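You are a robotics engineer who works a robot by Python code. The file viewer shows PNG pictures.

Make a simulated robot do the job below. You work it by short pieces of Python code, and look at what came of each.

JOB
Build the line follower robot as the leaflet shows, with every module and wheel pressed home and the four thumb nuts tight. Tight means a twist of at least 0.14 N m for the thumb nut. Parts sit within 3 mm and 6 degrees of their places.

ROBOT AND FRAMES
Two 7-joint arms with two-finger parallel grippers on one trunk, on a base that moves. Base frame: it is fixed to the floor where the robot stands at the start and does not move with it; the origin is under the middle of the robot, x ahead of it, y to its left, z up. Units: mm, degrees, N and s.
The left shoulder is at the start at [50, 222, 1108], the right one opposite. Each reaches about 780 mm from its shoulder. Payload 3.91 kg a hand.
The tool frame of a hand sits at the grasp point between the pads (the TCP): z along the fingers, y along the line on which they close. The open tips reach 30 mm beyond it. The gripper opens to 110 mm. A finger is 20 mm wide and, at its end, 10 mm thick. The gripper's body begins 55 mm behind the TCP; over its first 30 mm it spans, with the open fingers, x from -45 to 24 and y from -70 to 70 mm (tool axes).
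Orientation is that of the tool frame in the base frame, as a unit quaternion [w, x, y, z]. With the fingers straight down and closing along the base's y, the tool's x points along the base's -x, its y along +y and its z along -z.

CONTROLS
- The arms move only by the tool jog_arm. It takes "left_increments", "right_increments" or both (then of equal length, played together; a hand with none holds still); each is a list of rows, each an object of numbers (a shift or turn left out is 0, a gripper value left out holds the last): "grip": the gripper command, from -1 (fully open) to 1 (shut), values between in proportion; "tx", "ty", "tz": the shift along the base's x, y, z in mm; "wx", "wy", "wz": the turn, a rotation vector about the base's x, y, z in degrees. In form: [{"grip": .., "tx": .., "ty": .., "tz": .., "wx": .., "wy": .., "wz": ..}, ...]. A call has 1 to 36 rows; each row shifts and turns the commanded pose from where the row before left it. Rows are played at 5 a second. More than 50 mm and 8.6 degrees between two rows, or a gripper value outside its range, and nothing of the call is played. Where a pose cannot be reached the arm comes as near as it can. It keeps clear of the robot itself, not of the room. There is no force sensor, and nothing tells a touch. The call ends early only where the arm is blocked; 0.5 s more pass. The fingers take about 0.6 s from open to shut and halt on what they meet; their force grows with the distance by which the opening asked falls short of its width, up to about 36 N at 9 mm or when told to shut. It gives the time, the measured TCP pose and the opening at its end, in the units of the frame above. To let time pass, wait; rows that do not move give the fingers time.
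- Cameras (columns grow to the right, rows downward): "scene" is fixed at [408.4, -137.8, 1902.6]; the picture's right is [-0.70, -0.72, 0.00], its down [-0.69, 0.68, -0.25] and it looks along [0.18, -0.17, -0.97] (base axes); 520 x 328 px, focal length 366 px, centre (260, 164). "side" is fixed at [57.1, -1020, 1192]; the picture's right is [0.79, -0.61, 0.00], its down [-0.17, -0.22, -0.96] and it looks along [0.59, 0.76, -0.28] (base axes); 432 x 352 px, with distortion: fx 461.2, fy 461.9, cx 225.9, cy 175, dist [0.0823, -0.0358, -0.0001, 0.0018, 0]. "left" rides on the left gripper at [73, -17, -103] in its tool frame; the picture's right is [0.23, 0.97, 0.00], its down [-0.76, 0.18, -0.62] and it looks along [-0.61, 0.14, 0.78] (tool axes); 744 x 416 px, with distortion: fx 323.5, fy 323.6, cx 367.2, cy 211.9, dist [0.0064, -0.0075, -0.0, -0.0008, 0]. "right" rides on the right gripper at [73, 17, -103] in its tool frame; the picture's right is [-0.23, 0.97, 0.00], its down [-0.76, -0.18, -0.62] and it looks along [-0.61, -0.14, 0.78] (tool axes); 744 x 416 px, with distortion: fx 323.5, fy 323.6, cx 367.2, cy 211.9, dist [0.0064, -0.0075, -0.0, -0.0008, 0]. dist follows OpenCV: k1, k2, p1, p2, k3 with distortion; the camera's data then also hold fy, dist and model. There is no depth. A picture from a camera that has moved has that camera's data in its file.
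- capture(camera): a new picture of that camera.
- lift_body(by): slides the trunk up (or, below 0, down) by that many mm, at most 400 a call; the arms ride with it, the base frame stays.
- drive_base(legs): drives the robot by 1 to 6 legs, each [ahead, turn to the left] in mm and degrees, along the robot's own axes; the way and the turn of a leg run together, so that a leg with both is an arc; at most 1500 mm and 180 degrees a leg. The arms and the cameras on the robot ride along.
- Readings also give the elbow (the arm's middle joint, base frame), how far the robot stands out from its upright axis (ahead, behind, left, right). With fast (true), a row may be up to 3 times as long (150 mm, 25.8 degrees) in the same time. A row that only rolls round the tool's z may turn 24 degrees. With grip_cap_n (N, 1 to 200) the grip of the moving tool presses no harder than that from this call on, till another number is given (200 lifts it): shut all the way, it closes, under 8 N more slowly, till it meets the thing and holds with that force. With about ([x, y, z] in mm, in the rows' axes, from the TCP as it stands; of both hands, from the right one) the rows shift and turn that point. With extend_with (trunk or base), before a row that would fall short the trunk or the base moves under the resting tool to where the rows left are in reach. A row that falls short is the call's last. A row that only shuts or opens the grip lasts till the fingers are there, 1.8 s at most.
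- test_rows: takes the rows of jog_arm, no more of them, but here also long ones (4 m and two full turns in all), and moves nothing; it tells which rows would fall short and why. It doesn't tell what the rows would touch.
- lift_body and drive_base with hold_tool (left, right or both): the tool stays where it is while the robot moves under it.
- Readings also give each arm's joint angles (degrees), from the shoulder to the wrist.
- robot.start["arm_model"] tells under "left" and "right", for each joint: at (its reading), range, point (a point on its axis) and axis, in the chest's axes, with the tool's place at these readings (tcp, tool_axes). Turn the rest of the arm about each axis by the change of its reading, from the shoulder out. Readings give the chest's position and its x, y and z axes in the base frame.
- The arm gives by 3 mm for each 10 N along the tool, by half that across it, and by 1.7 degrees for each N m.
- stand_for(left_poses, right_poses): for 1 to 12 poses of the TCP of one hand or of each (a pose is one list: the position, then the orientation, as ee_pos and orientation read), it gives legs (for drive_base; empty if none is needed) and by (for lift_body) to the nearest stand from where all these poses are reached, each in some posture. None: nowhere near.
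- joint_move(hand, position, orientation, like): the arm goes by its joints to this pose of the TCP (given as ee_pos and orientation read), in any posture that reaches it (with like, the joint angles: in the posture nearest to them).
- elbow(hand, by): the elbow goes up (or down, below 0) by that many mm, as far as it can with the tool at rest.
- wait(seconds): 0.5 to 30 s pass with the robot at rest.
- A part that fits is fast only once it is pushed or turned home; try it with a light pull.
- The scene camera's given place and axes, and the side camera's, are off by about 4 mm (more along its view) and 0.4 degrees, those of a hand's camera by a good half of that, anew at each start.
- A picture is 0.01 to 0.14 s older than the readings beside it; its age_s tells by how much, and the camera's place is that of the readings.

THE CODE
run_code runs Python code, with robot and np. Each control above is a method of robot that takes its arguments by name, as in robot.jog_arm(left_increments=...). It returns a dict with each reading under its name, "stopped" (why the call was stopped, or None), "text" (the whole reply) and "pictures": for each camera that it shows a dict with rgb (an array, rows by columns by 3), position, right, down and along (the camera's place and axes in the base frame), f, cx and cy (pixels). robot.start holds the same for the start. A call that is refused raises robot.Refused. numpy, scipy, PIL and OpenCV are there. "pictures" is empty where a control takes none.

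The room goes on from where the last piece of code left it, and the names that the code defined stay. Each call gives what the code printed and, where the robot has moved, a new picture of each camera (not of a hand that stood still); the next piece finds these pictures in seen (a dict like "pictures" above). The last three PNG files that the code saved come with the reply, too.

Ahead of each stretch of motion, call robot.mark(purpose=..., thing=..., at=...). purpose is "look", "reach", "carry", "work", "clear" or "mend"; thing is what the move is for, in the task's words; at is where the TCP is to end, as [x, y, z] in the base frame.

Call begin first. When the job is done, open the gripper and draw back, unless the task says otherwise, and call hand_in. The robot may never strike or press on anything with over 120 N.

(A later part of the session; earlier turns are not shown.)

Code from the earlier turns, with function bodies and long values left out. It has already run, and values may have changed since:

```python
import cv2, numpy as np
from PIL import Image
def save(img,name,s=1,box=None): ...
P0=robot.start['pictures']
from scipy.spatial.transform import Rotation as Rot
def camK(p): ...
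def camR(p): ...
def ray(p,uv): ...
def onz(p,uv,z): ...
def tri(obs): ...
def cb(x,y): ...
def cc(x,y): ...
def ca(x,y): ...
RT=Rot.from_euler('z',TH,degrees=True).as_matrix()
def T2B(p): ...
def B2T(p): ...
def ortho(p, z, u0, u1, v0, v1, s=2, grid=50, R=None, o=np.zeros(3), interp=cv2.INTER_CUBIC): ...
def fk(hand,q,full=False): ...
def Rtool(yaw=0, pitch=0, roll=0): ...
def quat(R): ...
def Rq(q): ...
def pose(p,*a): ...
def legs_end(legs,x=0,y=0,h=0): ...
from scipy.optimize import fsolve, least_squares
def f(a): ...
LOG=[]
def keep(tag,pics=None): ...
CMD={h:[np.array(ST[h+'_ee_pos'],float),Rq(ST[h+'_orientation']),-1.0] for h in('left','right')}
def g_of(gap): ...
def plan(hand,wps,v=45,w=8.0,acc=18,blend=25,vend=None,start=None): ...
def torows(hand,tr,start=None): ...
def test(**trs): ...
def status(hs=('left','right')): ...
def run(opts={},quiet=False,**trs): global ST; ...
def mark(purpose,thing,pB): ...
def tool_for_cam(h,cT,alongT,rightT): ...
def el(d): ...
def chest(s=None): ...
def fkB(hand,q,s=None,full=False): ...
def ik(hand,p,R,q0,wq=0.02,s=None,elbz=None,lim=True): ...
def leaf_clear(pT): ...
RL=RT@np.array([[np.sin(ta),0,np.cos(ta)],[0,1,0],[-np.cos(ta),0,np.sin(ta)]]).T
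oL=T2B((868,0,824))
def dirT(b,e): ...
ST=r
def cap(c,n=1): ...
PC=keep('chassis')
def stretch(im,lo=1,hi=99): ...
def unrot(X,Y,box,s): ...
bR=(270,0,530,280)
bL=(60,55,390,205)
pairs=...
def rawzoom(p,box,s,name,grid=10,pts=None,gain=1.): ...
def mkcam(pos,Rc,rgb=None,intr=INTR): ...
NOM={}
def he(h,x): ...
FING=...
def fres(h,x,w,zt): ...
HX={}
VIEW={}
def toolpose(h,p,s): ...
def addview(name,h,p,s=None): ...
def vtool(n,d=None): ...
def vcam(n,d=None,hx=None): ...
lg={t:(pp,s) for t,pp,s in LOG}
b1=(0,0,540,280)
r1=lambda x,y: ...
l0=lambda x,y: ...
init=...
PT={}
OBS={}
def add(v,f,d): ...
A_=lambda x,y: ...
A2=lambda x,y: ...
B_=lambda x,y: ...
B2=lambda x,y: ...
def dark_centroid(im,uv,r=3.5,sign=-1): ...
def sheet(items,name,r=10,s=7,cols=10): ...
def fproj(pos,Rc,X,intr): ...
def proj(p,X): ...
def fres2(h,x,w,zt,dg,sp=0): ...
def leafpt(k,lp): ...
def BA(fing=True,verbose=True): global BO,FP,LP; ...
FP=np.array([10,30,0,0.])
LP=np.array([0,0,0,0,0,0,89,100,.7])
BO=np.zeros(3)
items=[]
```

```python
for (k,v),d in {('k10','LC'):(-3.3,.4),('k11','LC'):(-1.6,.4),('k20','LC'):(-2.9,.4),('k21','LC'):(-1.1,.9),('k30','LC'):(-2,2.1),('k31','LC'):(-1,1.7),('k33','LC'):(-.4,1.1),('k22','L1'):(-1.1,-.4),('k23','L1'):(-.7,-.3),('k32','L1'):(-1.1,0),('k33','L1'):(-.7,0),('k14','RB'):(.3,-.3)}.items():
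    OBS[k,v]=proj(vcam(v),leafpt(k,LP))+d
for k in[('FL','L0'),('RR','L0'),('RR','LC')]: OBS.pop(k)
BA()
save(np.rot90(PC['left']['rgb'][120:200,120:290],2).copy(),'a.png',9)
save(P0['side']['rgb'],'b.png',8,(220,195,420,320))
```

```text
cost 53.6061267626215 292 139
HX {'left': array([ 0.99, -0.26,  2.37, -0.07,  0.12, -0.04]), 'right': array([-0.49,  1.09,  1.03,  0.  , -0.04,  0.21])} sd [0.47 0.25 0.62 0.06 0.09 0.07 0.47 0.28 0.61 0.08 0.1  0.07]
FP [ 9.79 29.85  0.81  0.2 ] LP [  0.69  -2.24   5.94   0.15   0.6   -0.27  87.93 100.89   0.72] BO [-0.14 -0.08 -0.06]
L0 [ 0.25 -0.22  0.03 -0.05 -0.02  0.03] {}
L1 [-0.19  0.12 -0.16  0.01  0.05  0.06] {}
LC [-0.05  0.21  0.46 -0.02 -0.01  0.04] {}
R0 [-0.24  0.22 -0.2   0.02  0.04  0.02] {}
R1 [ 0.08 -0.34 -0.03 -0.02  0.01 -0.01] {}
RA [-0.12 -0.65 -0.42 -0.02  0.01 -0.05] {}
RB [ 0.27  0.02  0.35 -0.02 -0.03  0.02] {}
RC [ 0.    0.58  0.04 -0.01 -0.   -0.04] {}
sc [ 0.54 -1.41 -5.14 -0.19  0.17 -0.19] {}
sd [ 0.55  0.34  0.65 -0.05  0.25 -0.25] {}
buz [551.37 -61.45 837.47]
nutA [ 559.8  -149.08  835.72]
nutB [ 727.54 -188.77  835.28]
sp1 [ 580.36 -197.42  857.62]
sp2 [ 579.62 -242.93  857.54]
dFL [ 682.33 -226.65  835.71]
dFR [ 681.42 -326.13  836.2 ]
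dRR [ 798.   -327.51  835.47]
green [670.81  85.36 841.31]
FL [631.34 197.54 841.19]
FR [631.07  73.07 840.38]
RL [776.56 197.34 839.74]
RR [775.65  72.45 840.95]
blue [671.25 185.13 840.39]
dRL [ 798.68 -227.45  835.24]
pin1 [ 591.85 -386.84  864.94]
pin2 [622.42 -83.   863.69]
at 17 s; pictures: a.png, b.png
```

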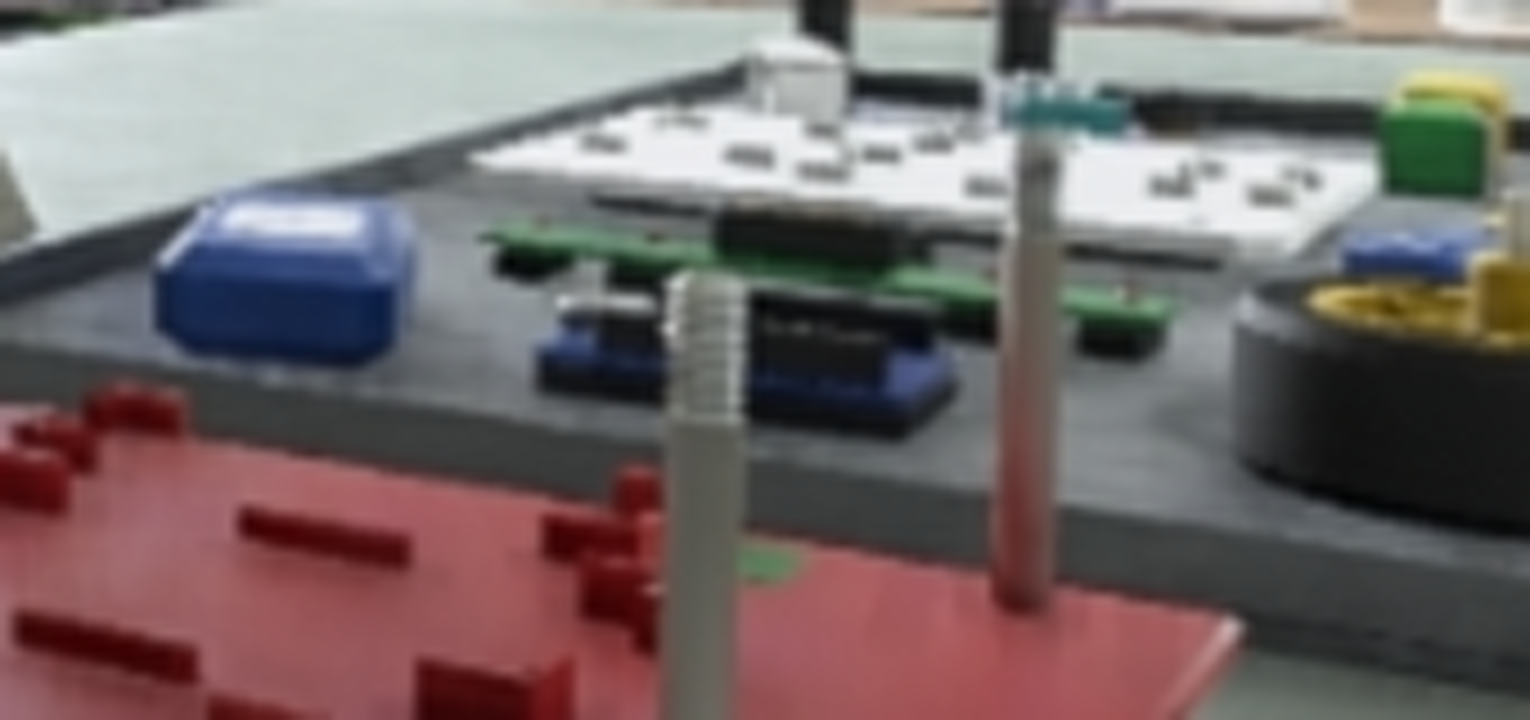

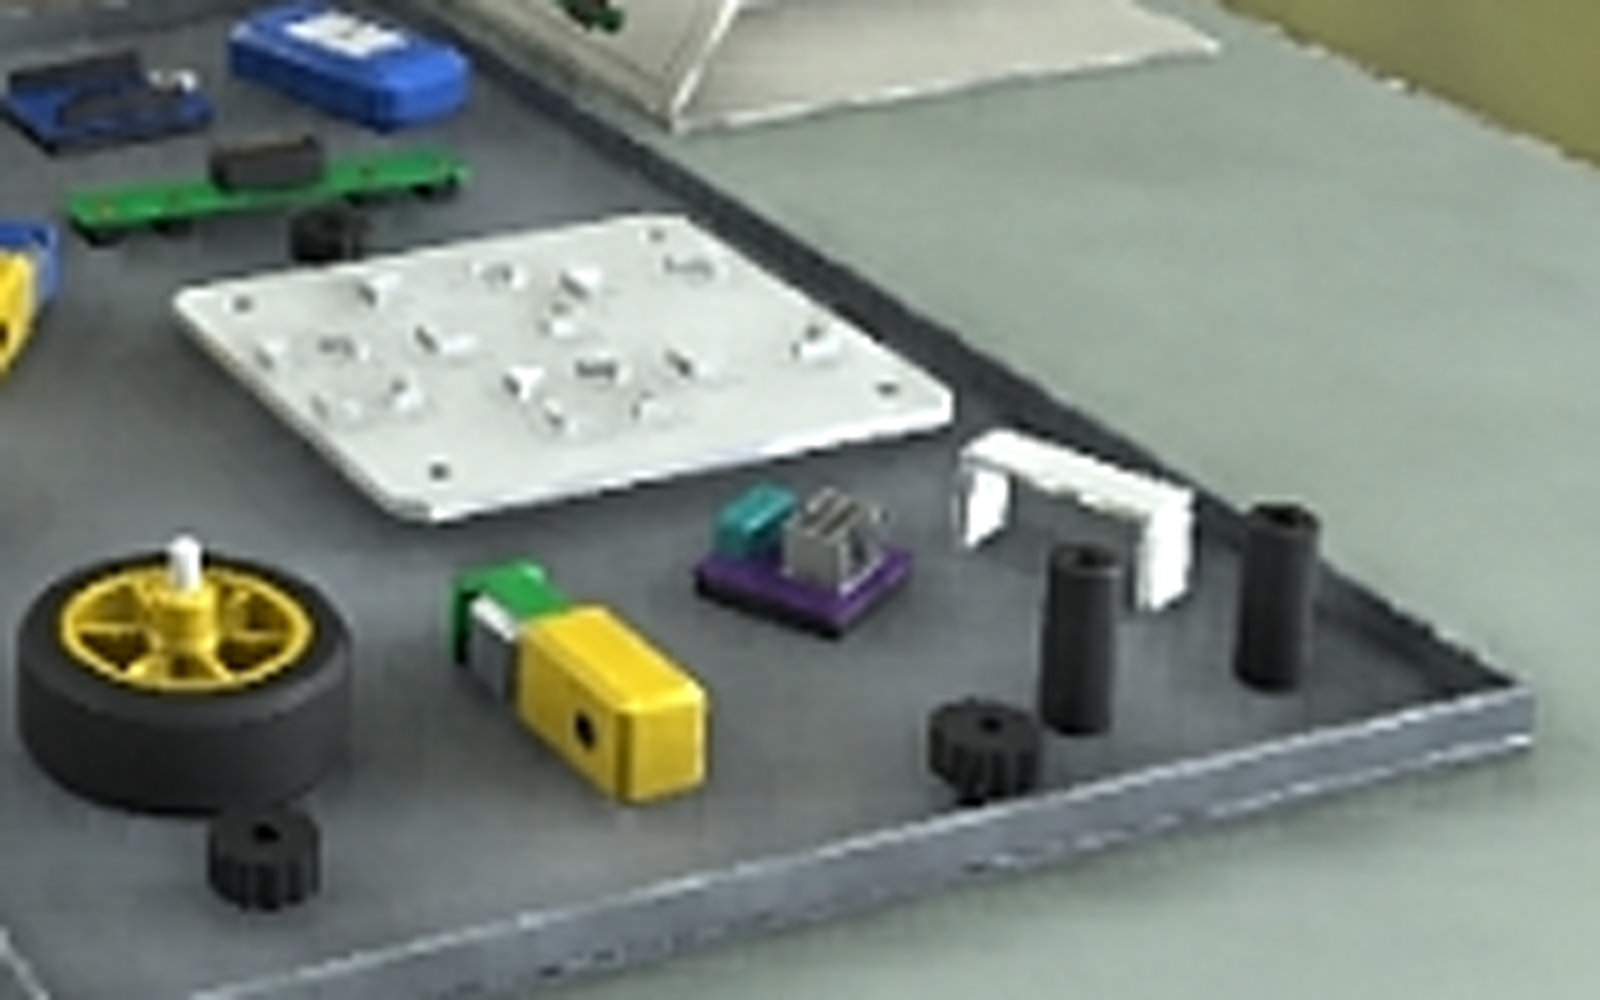

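```python
CH=np.array([703.7,135.1,840.6,0.0])  # u,v,z,yaw
def chR(ch=None):
    ch=CH if ch is None else ch
    return RT@Rot.from_euler('z',ch[3],degrees=True).as_matrix()
def C2B(p,ch=None):
    ch=CH if ch is None else ch
    return np.array(p,float)@chR(ch).T+T2B(ch[:3])
def B2C(p,ch=None):
    ch=CH if ch is None else ch
    return (np.array(p,float)-T2B(ch[:3]))@chR(ch)
def orthoC(v,z,x0,x1,y0,y1,s=8,grid=10): return ortho(vcam(v),z,x0,x1,y0,y1,s=s,grid=grid,R=chR(),o=T2B(CH[:3]))
im=orthoC('RC',4.5,-62,66,-68,68,s=10)
im=np.clip((im.astype(float)-[60,0,0])*[2.2,2.2,2.2],0,255).astype(np.uint8)
save(im,'a.png')
save(np.hstack([ortho(vcam('R1'),845,590,680,-250,-150,s=7,grid=10),ortho(vcam('L0'),845,590,680,-250,-150,s=7,grid=10)]),'b.png')
save(np.hstack([ortho(vcam('R1'),845,630,710,-460,-360,s=7,grid=10),ortho(vcam('sc'),845,630,710,-460,-360,s=7,grid=10)]),'c.png')
```

```text
at 17 s; pictures: a.png, b.png, c.png
```

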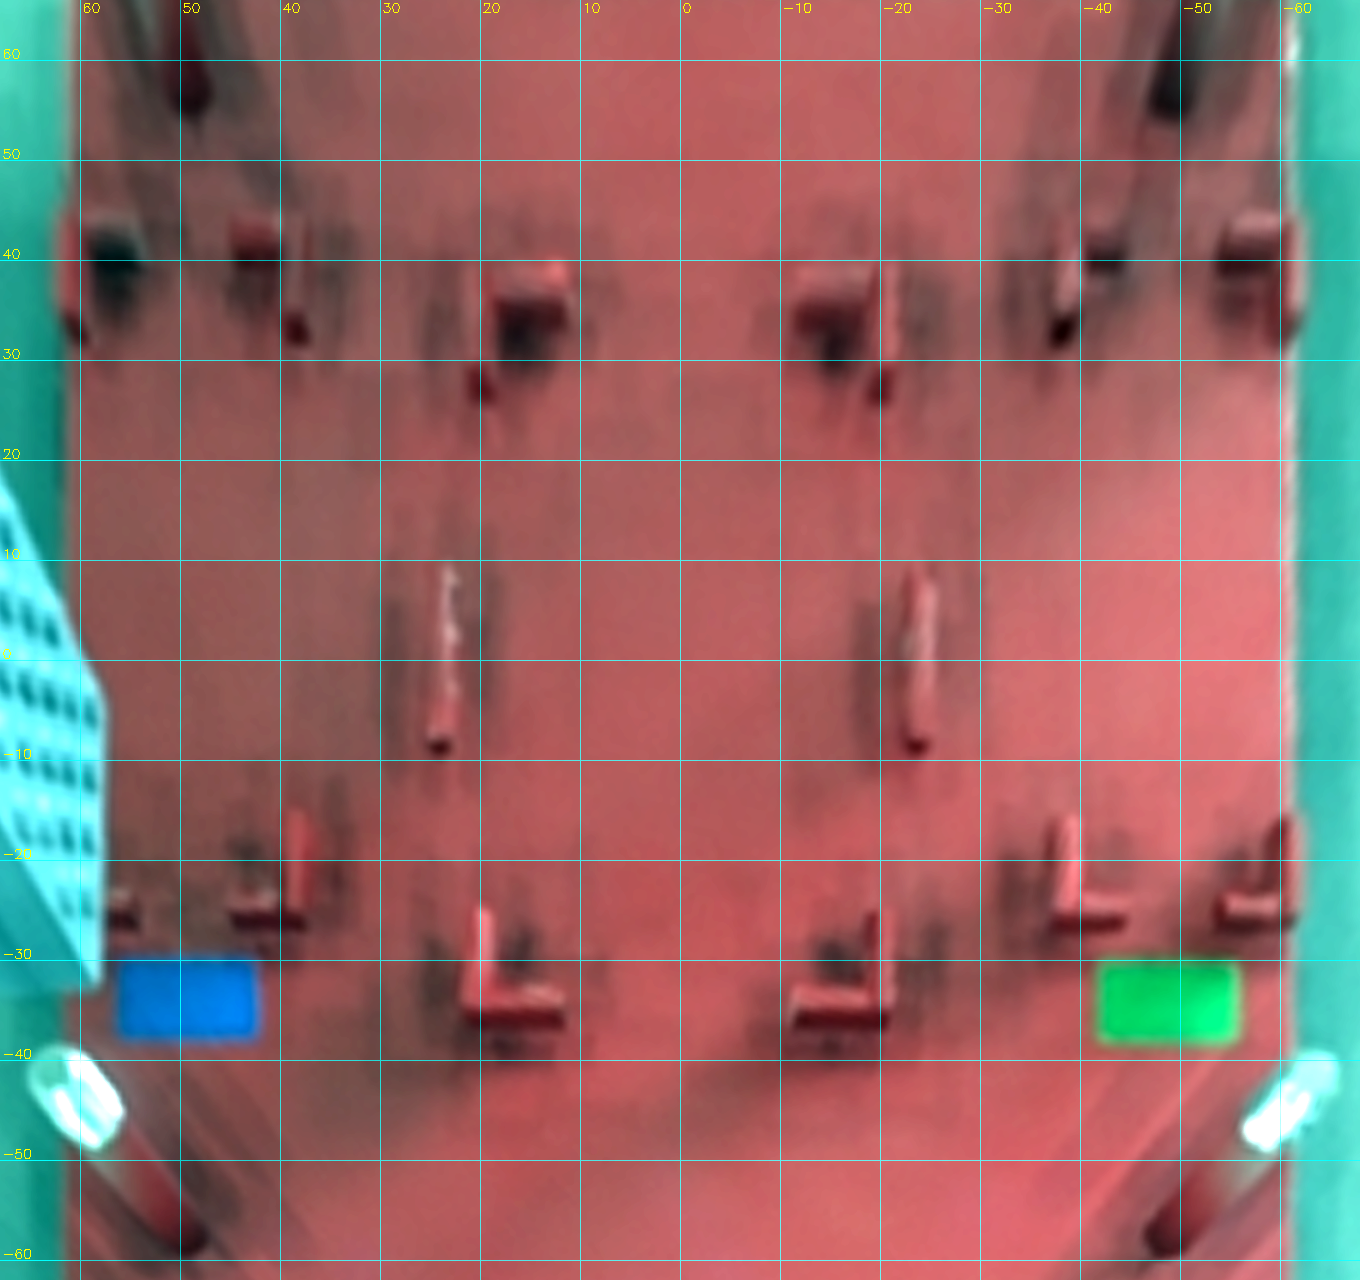

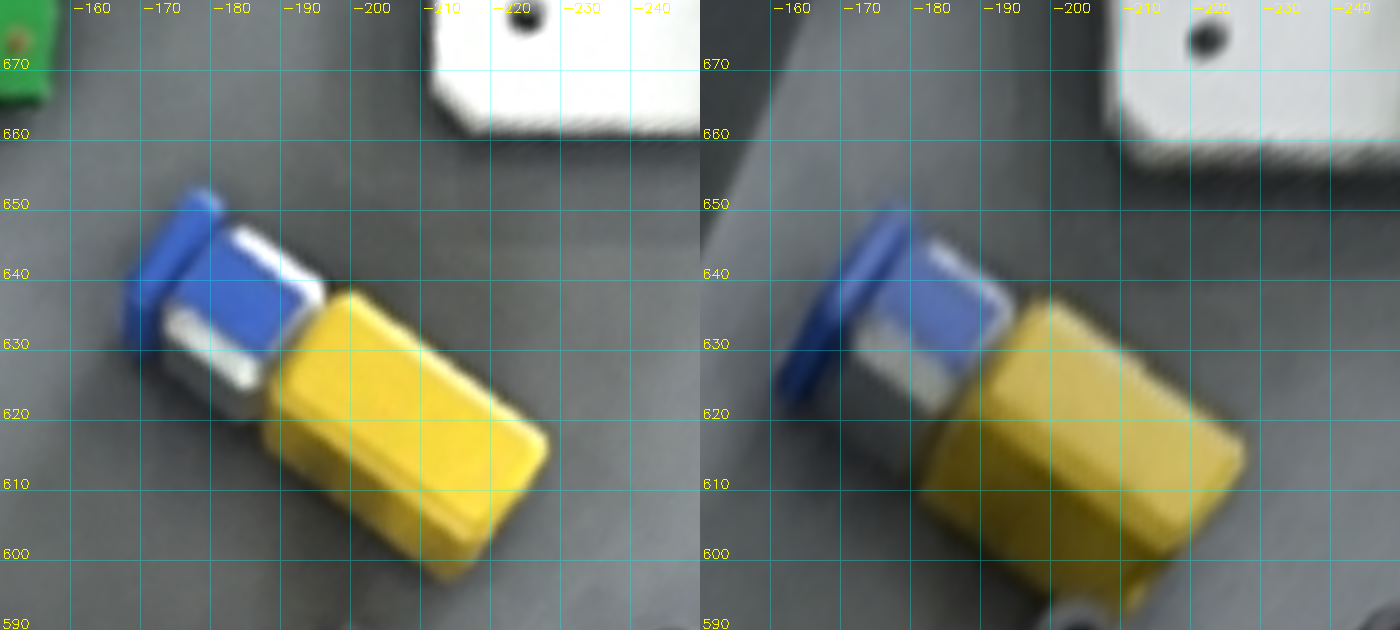

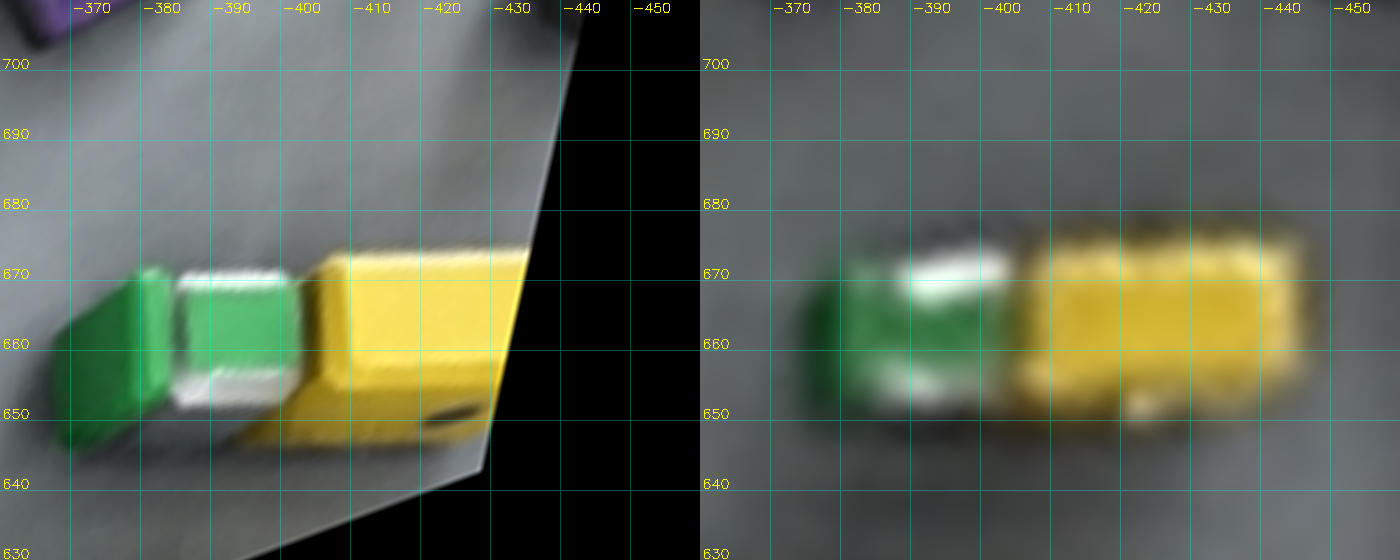

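```python
from scipy.spatial import ConvexHull
from scipy.ndimage import map_coordinates, gaussian_filter1d
def box(x0,x1,y0,y1,z0,z1,c=0):
    if not c: return np.array([(x,y,z) for x in(x0,x1) for y in(y0,y1) for z in(z0,z1)],float)
    V=[]
    for x,sx in((x0,1),(x1,-1)):
        for y,sy in((y0,1),(y1,-1)):
            for z,sz in((z0,1),(z1,-1)):
                V+=[(x,y+sy*c,z+sz*c),(x+sx*c,y,z+sz*c),(x+sx*c,y+sy*c,z)]
    return np.array(V,float)
def cyl(x,y,r,z0,z1,n=32):
    a=np.arange(n)*2*np.pi/n
    return np.array([(x+r*np.cos(t),y+r*np.sin(t),z) for z in sorted({z0,z1}) for t in a])
CHN={'red':lambda r,g,b:r-(g+b)/2,'yellow':lambda r,g,b:(r+g)/2-b,'blue':lambda r,g,b:b-(r+g)/2,'green':lambda r,g,b:g-(r+b)/2,'bluered':lambda r,g,b:b-r,'greenred':lambda r,g,b:g-r,
     'white':lambda r,g,b:np.minimum(np.minimum(r,g),b),'dark':lambda r,g,b:-(r+g+b)/3,'darkr':lambda r,g,b:-r,'purple':lambda r,g,b:(r+b)/2-g,'teal':lambda r,g,b:(g+b)/2-r,'orange':lambda r,g,b:r-b,'light':lambda r,g,b:(r+g+b)/3}
BODY={'right':[(55,390),(110,296),(160,287),(600,222),(650,212),(682,243),(700,315),(744,335),(744,416),(40,416)],'left':[(0,345),(30,325),(8,290),(75,218),(130,222),(135,236),(575,298),(612,302),(680,405),(690,416),(0,416)]}
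def gmask(v):
    V=VIEW[v];H,W=V['rgb'].shape[:2];m=np.zeros((H,W),np.uint8)
    if V['h'] in NOM:
        c=mkcam(*he(V['h'],HX[V['h']]));g=V['gap']/2+.3
        cv2.fillPoly(m,[np.array(BODY[V['h']],np.int32)],1)
        for s in(-1,1):
            for b in(box(-10,10,s*g,s*(g+11),0,30),box(-10,10,s*g,s*(g+16),-50,10)):
                cv2.fillConvexPoly(m,cv2.convexHull(proj(c,b).round().astype(np.int32)),1)
        m=cv2.dilate(m,np.ones((3,3)))
    return m
def measure(v,pieces,rng=3,step=2.5,thr=8,cam=None,occ=()):
    """pieces: list of (verts_base,channel[,use]); returns samples (piece,i,j,uv)"""
    c=vcam(v) if cam is None else cam;im=VIEW[v]['rgb'].astype(float);m=gmask(v);H,W=m.shape;out=[]
    for o in occ: cv2.fillConvexPoly(m,cv2.convexHull(proj(c,o).round().astype(np.int32)),1)
    hulls=[cv2.convexHull(proj(c,P[0]).astype(np.float32)) for P in pieces]
    for pi,P in enumerate(pieces):
        if P[1] is None: continue
        ch=CHN[P[1]](im[...,0],im[...,1],im[...,2]);uv=proj(c,P[0]);idx=ConvexHull(uv).vertices;cen=uv[idx].mean(0)
        for i,j in zip(idx,np.roll(idx,-1)):
            d=uv[j]-uv[i];L=np.linalg.norm(d)
            if L<.7: continue
            n=np.array([d[1],-d[0]])/L;n*=np.sign(n@(uv[i]-cen))
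            k=max(1,int(L/step));ts=(np.arange(k)+.5)/k
            if L>8: ts=ts[(ts*L>1.5)&((1-ts)*L>1.5)]
            for t in ts:
                X=P[0][i]*(1-t)+P[0][j]*t
                if len(P)>2 and not P[2](X): continue
                p=proj(c,X);s=np.arange(-rng-1.5,rng+1.51,.25);q=p+s[:,None]*n
                if q.min()<1 or q[:,0].max()>W-2 or q[:,1].max()>H-2: continue
                if m[q[:,1].round().astype(int),q[:,0].round().astype(int)].any(): continue
                if any(k2!=pi and pieces[k2][1]==P[1] and cv2.pointPolygonTest(hh,(float(p[0]+n[0]*1.5),float(p[1]+n[1]*1.5)),False)>0 for k2,hh in enumerate(hulls)): continue
                pr_=map_coordinates(ch,[q[:,1],q[:,0]],order=1);g=-gaussian_filter1d(pr_,2.5,order=1)*4;g[:5]=0;g[-5:]=0;b=g.argmax()
                if g[b]<thr or b<=5 or b>=len(g)-6: continue
                lo,hi=max(b-5,0),min(b+6,len(g));w=np.clip(g[lo:hi]-g[b]*.5,0,None);sb=(w*s[lo:hi]).sum()/w.sum()
                out.append((pi,i,j,t,p+sb*n,n))
    return out
def sres(cam,pieces,S):
    if not S: return np.zeros(0)
    X=np.array([pieces[pi][0][i]*(1-t)+pieces[pi][0][j]*t for pi,i,j,t,uv,n in S])
    return ((proj(cam,X)-np.array([s[4] for s in S]))*np.array([s[5] for s in S])).sum(1)
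def fit(views,model,x0,sig,rngs=(5,3,2,2),thr=8,occ=lambda x:(),quiet=False,x_prior=None):
    x=np.array(x0,float);sig=np.array(sig,float);xp=x.copy() if x_prior is None else np.array(x_prior,float);cams={v:vcam(v) for v in views}
    for rg in rngs:
        S={v:measure(v,model(x),rg,thr=thr,occ=occ(x)) for v in views}
        def res(x):
            pc=model(x);return np.concatenate([sres(cams[v],pc,S[v])/.5 for v in views]+[(x-xp)/sig])
        o=least_squares(res,x,loss='cauchy',f_scale=1.2,x_scale=np.minimum(sig,1));x=o.x
    pc=model(x)
    if not quiet: print('fit',x,{v:(len(S[v]),round(float(np.median(np.abs(sres(cams[v],pc,S[v])))),2) if S[v] else 0) for v in views})
    global LASTS;LASTS=S
    return x
def overlay(v,pieces,s=5,pad=25,S=None,boxx=None,rot=True,gain=1.,wire=(),cam=None):
    c=vcam(v) if cam is None else cam;H,W=VIEW[v]['rgb'].shape[:2]
    if boxx is None:
        a=np.vstack([proj(c,P[0]) for P in pieces]);boxx=(int(max(0,a[:,0].min()-pad)),int(max(0,a[:,1].min()-pad)),int(min(W,a[:,0].max()+pad)),int(min(H,a[:,1].max()+pad)))
    x0,y0,x1,y1=boxx;im=cv2.resize(np.clip(VIEW[v]['rgb'][y0:y1,x0:x1]*float(gain),0,255).astype(np.uint8),None,fx=s,fy=s,interpolation=cv2.INTER_CUBIC)
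    f=lambda uv:((np.array(uv)-[x0,y0]+.5)*s-.5)
    for P in pieces:
        uv=f(proj(c,P[0]));cv2.polylines(im,[(uv[ConvexHull(uv,qhull_options='QJ').vertices]*16).round().astype(np.int32)],True,(0,255,255),1,cv2.LINE_AA,4)
    for Wr in wire: cv2.polylines(im,[(f(proj(c,np.array(Wr)))*16).round().astype(np.int32)],True,(255,255,0),1,cv2.LINE_AA,4)
    for q in (S or []): cv2.circle(im,tuple((f(q[4])*16).round().astype(int).tolist()),24,(255,0,255),-1,cv2.LINE_AA,4)
    return np.rot90(im,2).copy() if rot and VIEW[v]['h'] in NOM else im
def hcat(ims):
    H=max(i.shape[0] for i in ims);return np.hstack([np.pad(i,((0,H-i.shape[0]),(0,4),(0,0))) for i in ims])
def chmodel(x,tilt=(0,0)):
    ch=x[:4];L,Wd,T,tw,tl,px,py=x[4:11]
    pcs=[(box(-L,L,-Wd,Wd,-T,0,.4),'red'),(box(-tl,-L,-tw,tw,-T,0,.4),'red'),(box(px-4,px+4,py-7.2,py+7.2,0,.1),'bluered'),(box(px-4,px+4,-py-7.2,-py+7.2,0,.1),'greenred')]
    return [(C2B(Rot.from_rotvec([tilt[0],tilt[1],0],degrees=True).apply(p),ch),c) for p,c in pcs]
x=fit(['RC','LC','L1','R1','L0'],chmodel,[*CH,72.8,62.4,3.3,22,121,-32.7,49.8],[3,3,3,2,2,2,1,2,3,2,2])
save(overlay('RC',chmodel(x),S=LASTS['RC']),'a.png');save(overlay('LC',chmodel(x),S=LASTS['LC']),'b.png')
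```

```text
fit [703.76 135.08 840.42  -0.15  72.36  63.02   3.55  22.01 120.75 -32.45  49.99] {'RC': (244, 0.06), 'LC': (238, 0.06), 'L1': (164, 0.18), 'R1': (34, 0.24), 'L0': (96, 0.41)}
at 17 s; pictures: a.png, b.png
```

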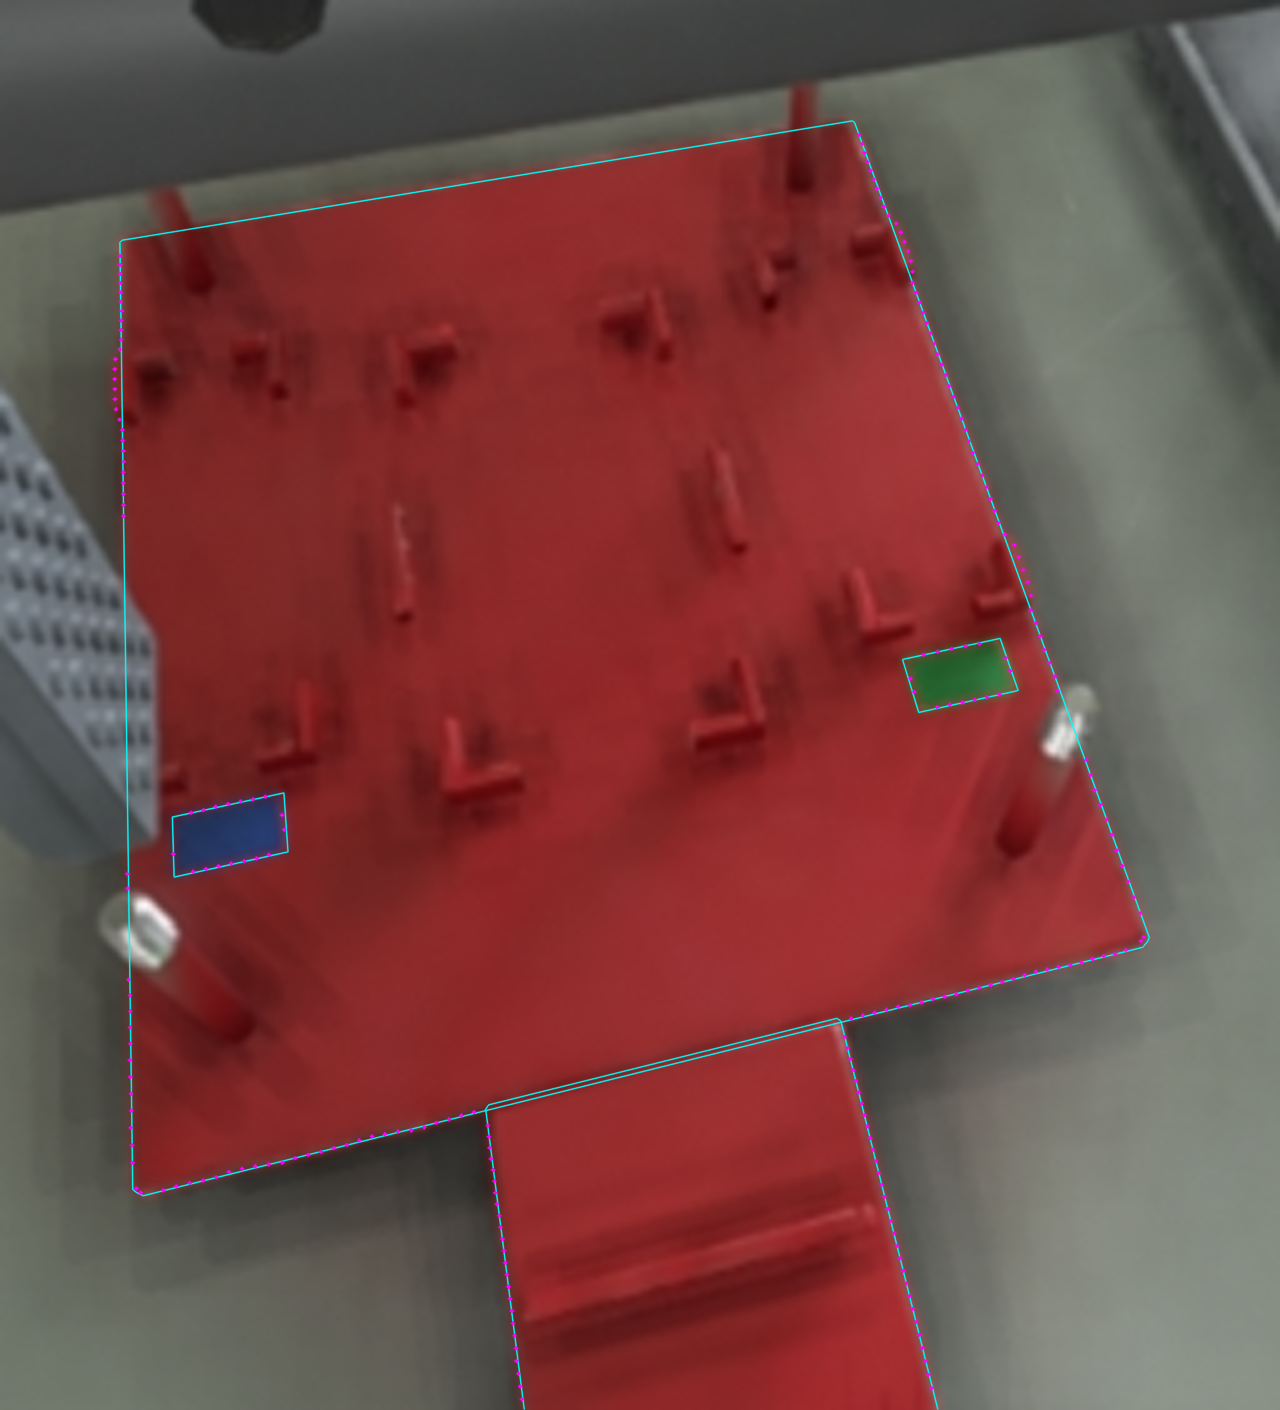

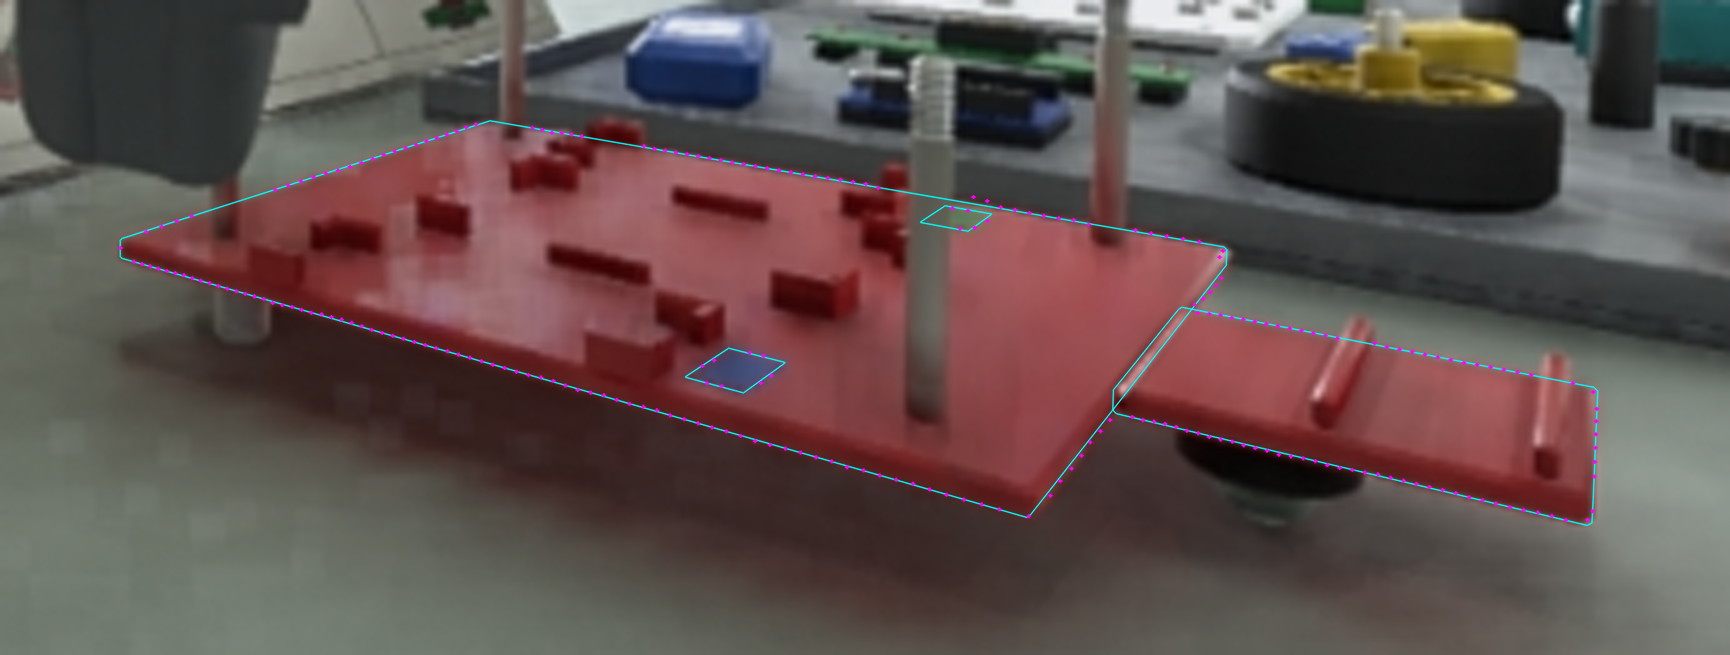

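```python
BODY['right']=[(55,390),(110,299),(128,293),(160,293),(598,223),(645,214),(682,243),(700,315),(744,335),(744,416),(40,416)]
x=fit(['RC','LC','L1'],chmodel,x,[3,3,3,2,2,2,1,2,3,2,2],rngs=(2,2));CHD=x[4:].copy();CH=x[:4].copy()
def pocket(cx,cy,hx,hy,z0,h,ax=8,ay=7,t=2):
    out=[]
    for sx in(-1,1):
        for sy in(-1,1):
            P=[(hx+t,hy+t),(hx-ax,hy+t),(hx-ax,hy),(hx,hy),(hx,hy-ay),(hx+t,hy-ay)]
            out.append([(cx+sx*a,cy+sy*b,z0+h) for a,b in P])
    return out
def rect(x0,x1,y0,y1,z): return [(x0,y0,z),(x1,y0,z),(x1,y1,z),(x0,y1,z)]
def wires():
    W=pocket(9.5,50,32.7,10.2,0,5,7.5,5)+pocket(9.5,-50,32.7,10.2,0,5,7.5,5)+pocket(2,0,34.6,18.9,0,5,7.5,7.5)
    W+=[rect(-7,11,s*23,s*25,3) for s in(-1,1)]+[rect(a,a+2,-21,21,3) for a in(-117.2,-96.8)]
    return [C2B(w) for w in W]
posts=lambda:[(C2B(cyl(sx*58.3,sy*50,2.5,0,46)),None) for sx in(-1,1) for sy in(-1,1)]
save(overlay('RC',posts(),s=6,wire=wires(),boxx=(290,60,510,260),gain=1.3),'a.png');save(overlay('LC',posts(),s=6,wire=wires(),boxx=(75,70,375,195),gain=1.3),'b.png')
def Rz(a): return Rot.from_euler('z',a,degrees=True).as_matrix()
def place(pcs,p,R): return [(P[0]@R.T+p,)+tuple(P[1:]) for P in pcs]
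def motor(col,L=32,W=9.6,H=22.3,g=6,c=1.8,cw=9.5,chh=21.5):
    # own frame: +x towards the yellow end, z=0 at the bottom
    return [(box(-g,L,-W,W,0,H,c),'yellow'),(box(-L,-L+5,-cw,cw,0,chh,1.5),col)]
def mm(x): return place(motor('blue',*x[4:]),T2B(x[:3]),RT@Rz(x[3]))
xm=fit(['R1','L0'],mm,[628.5,-197,823,233,32,9.6,22.3,6,1.8,9.5,21.5],[3,3,2,5,2,2,2,2,.7,1,1])
save(hcat([overlay(v,mm(xm),s=8,pad=10,S=LASTS[v]) for v in('R1','L0')]),'c.png')
```

```text
fit [704.01 135.08 840.42  -0.16  72.6   63.02   3.54  22.02 121.   -32.69  50.08] {'RC': (262, 0.06), 'LC': (237, 0.07), 'L1': (164, 0.18)}
fit [ 628.11 -198.11  823.08  232.97   31.66    8.86   23.      5.93    1.99    9.36   20.66] {'R1': (54, 0.26), 'L0': (44, 0.25)}
at 17 s; pictures: a.png, b.png, c.png
```

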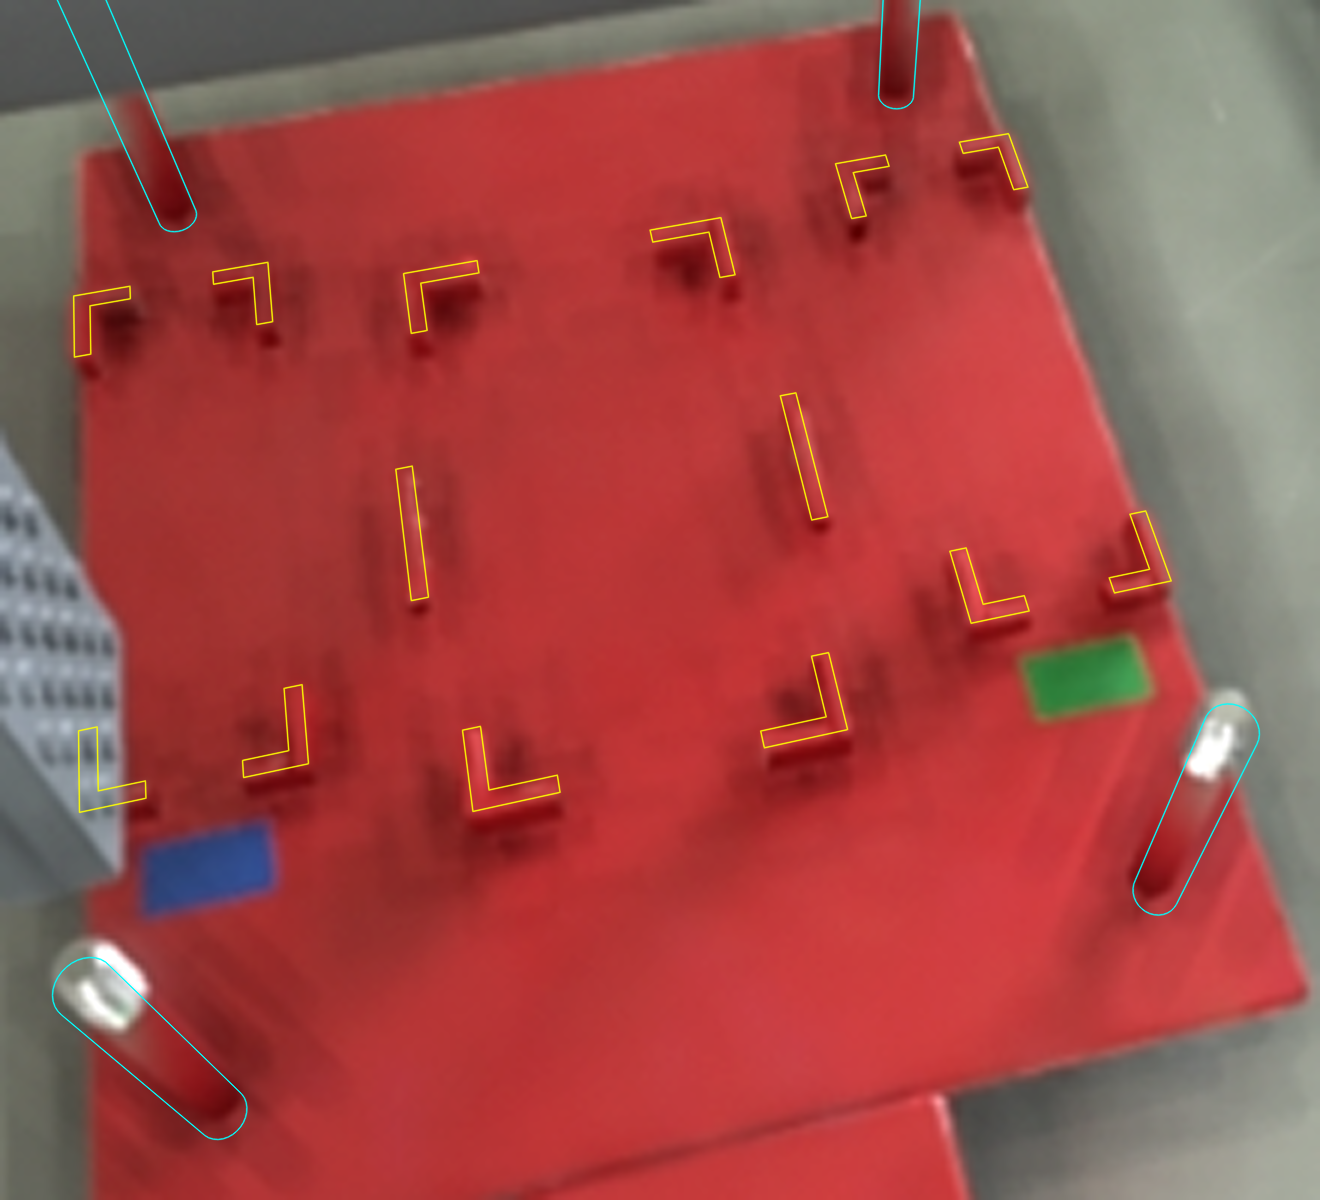

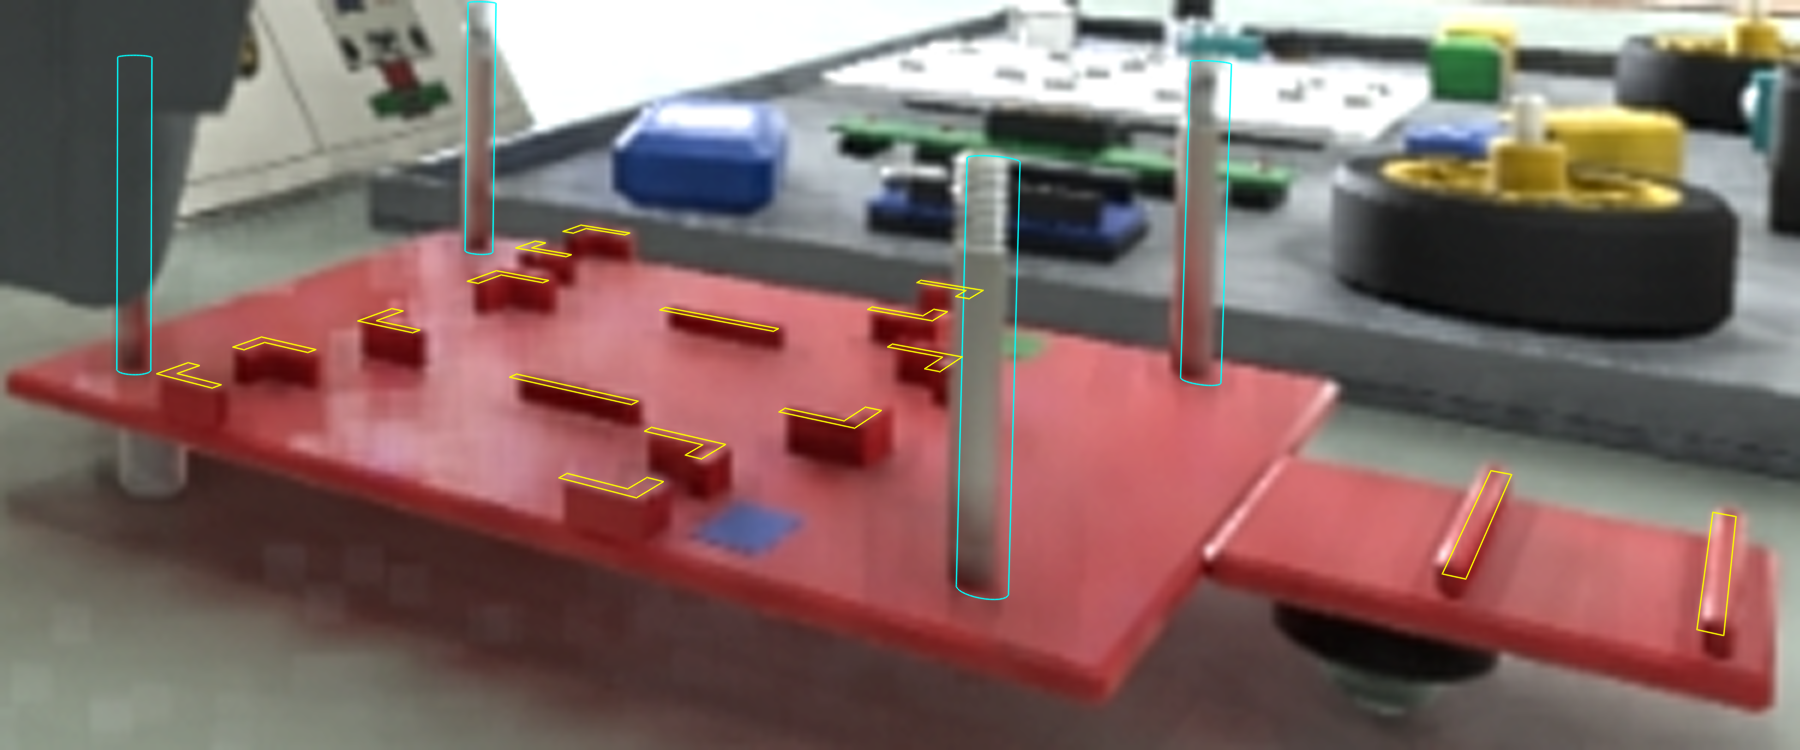

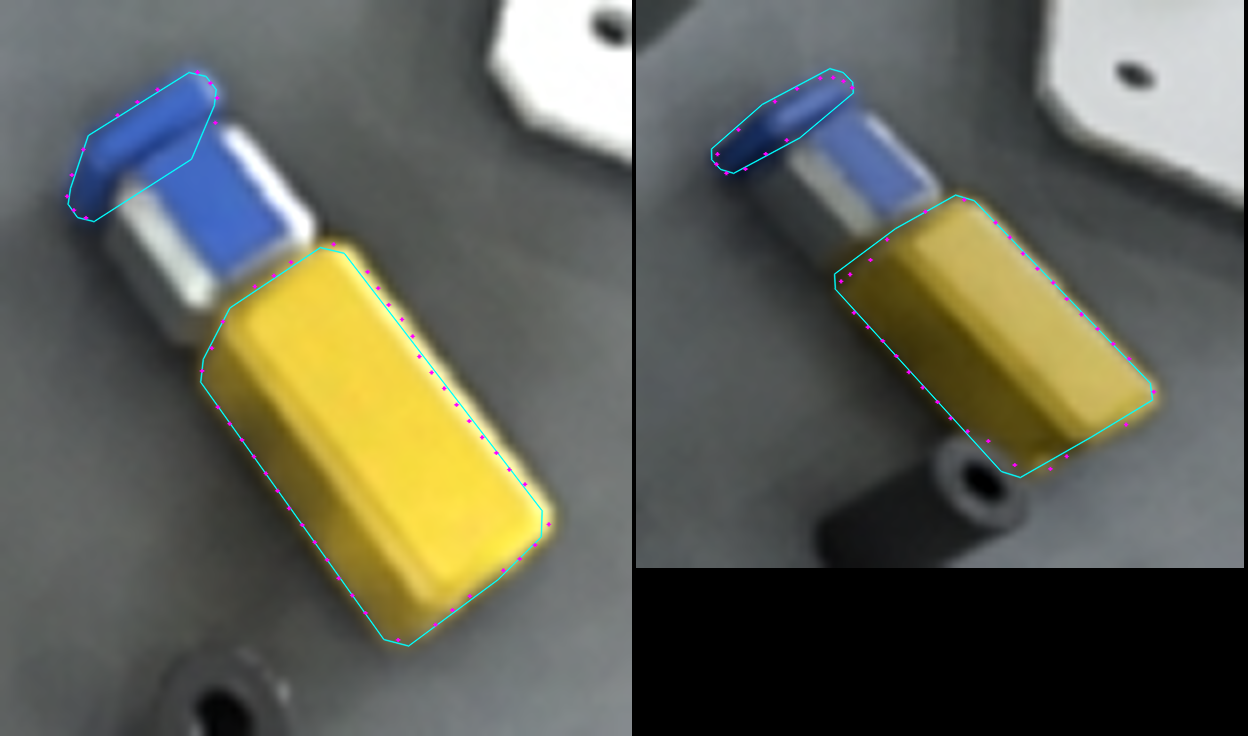

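```python
ZF=823.0
def yawvec(a): return np.array([np.cos(np.radians(a)),np.sin(np.radians(a)),0])
def go(hand,wps,opts={},check=True,quiet=False,**kw):
    tr=plan(hand,wps,**kw)
    if check:
        t=test(**{hand:tr})['text']
        if 'every row is in reach' not in t: print(t);raise RuntimeError('not in reach')
    return run(opts,quiet,**{hand:tr})
NV=[0]
def look(h='right',name=None,n=2):
    NV[0]+=1;name=name or '%s%d'%({'right':'R','left':'L','scene':'S','side':'D'}[h],NV[0]);p,_=cap(h,n);addview(name,h,p)
    if h in('scene','side'): VIEW[name]['d']=VIEW['sc' if h=='scene' else 'sd']['d'].copy()
    return name
gT=np.array([xm[0],xm[1],0])+7*yawvec(xm[3]);yaw=xm[3]-180
hov=T2B(gT+[0,0,900])
mark('reach','blue motor',T2B(gT+[0,0,857]))
go('right',[(T2B((640,-60,945)),Rtool(yaw*.6),g_of(60)),(hov,Rtool(yaw),g_of(40))],blend=60)
v=look()
xm2=fit([v],mm,xm,[3,3,.5,5,1,1,1,1,.7,1,1]);xm3=fit([v,'R1','L0'],mm,xm2,[3,3,2,5,2,2,2,2,.7,1,1])
save(overlay(v,mm(xm3),s=6,pad=40,S=LASTS[v]),'a.png')
```

```text
right T [ 623.23 -203.81  897.2 ] read-cmd [-0.67 -0.12 -2.8 ] rot [-0.03  0.25  0.16] gap 40.4 q [76.1, 106.5, -82.5, 122.9, 90.3, -83.0, -1.2]
fit [ 627.02 -199.89  823.03  233.4    31.39    9.35   22.75    5.46    1.79    9.59   19.79] {'R1': (89, 0.08)}
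fit [ 627.75 -199.19  823.16  233.1    32.37    9.44   21.32    5.17    1.77    9.8    16.84] {'R1': (90, 0.16), 'L0': (47, 0.27)}
at 20 s; pictures: scene, right, side, a.png
```

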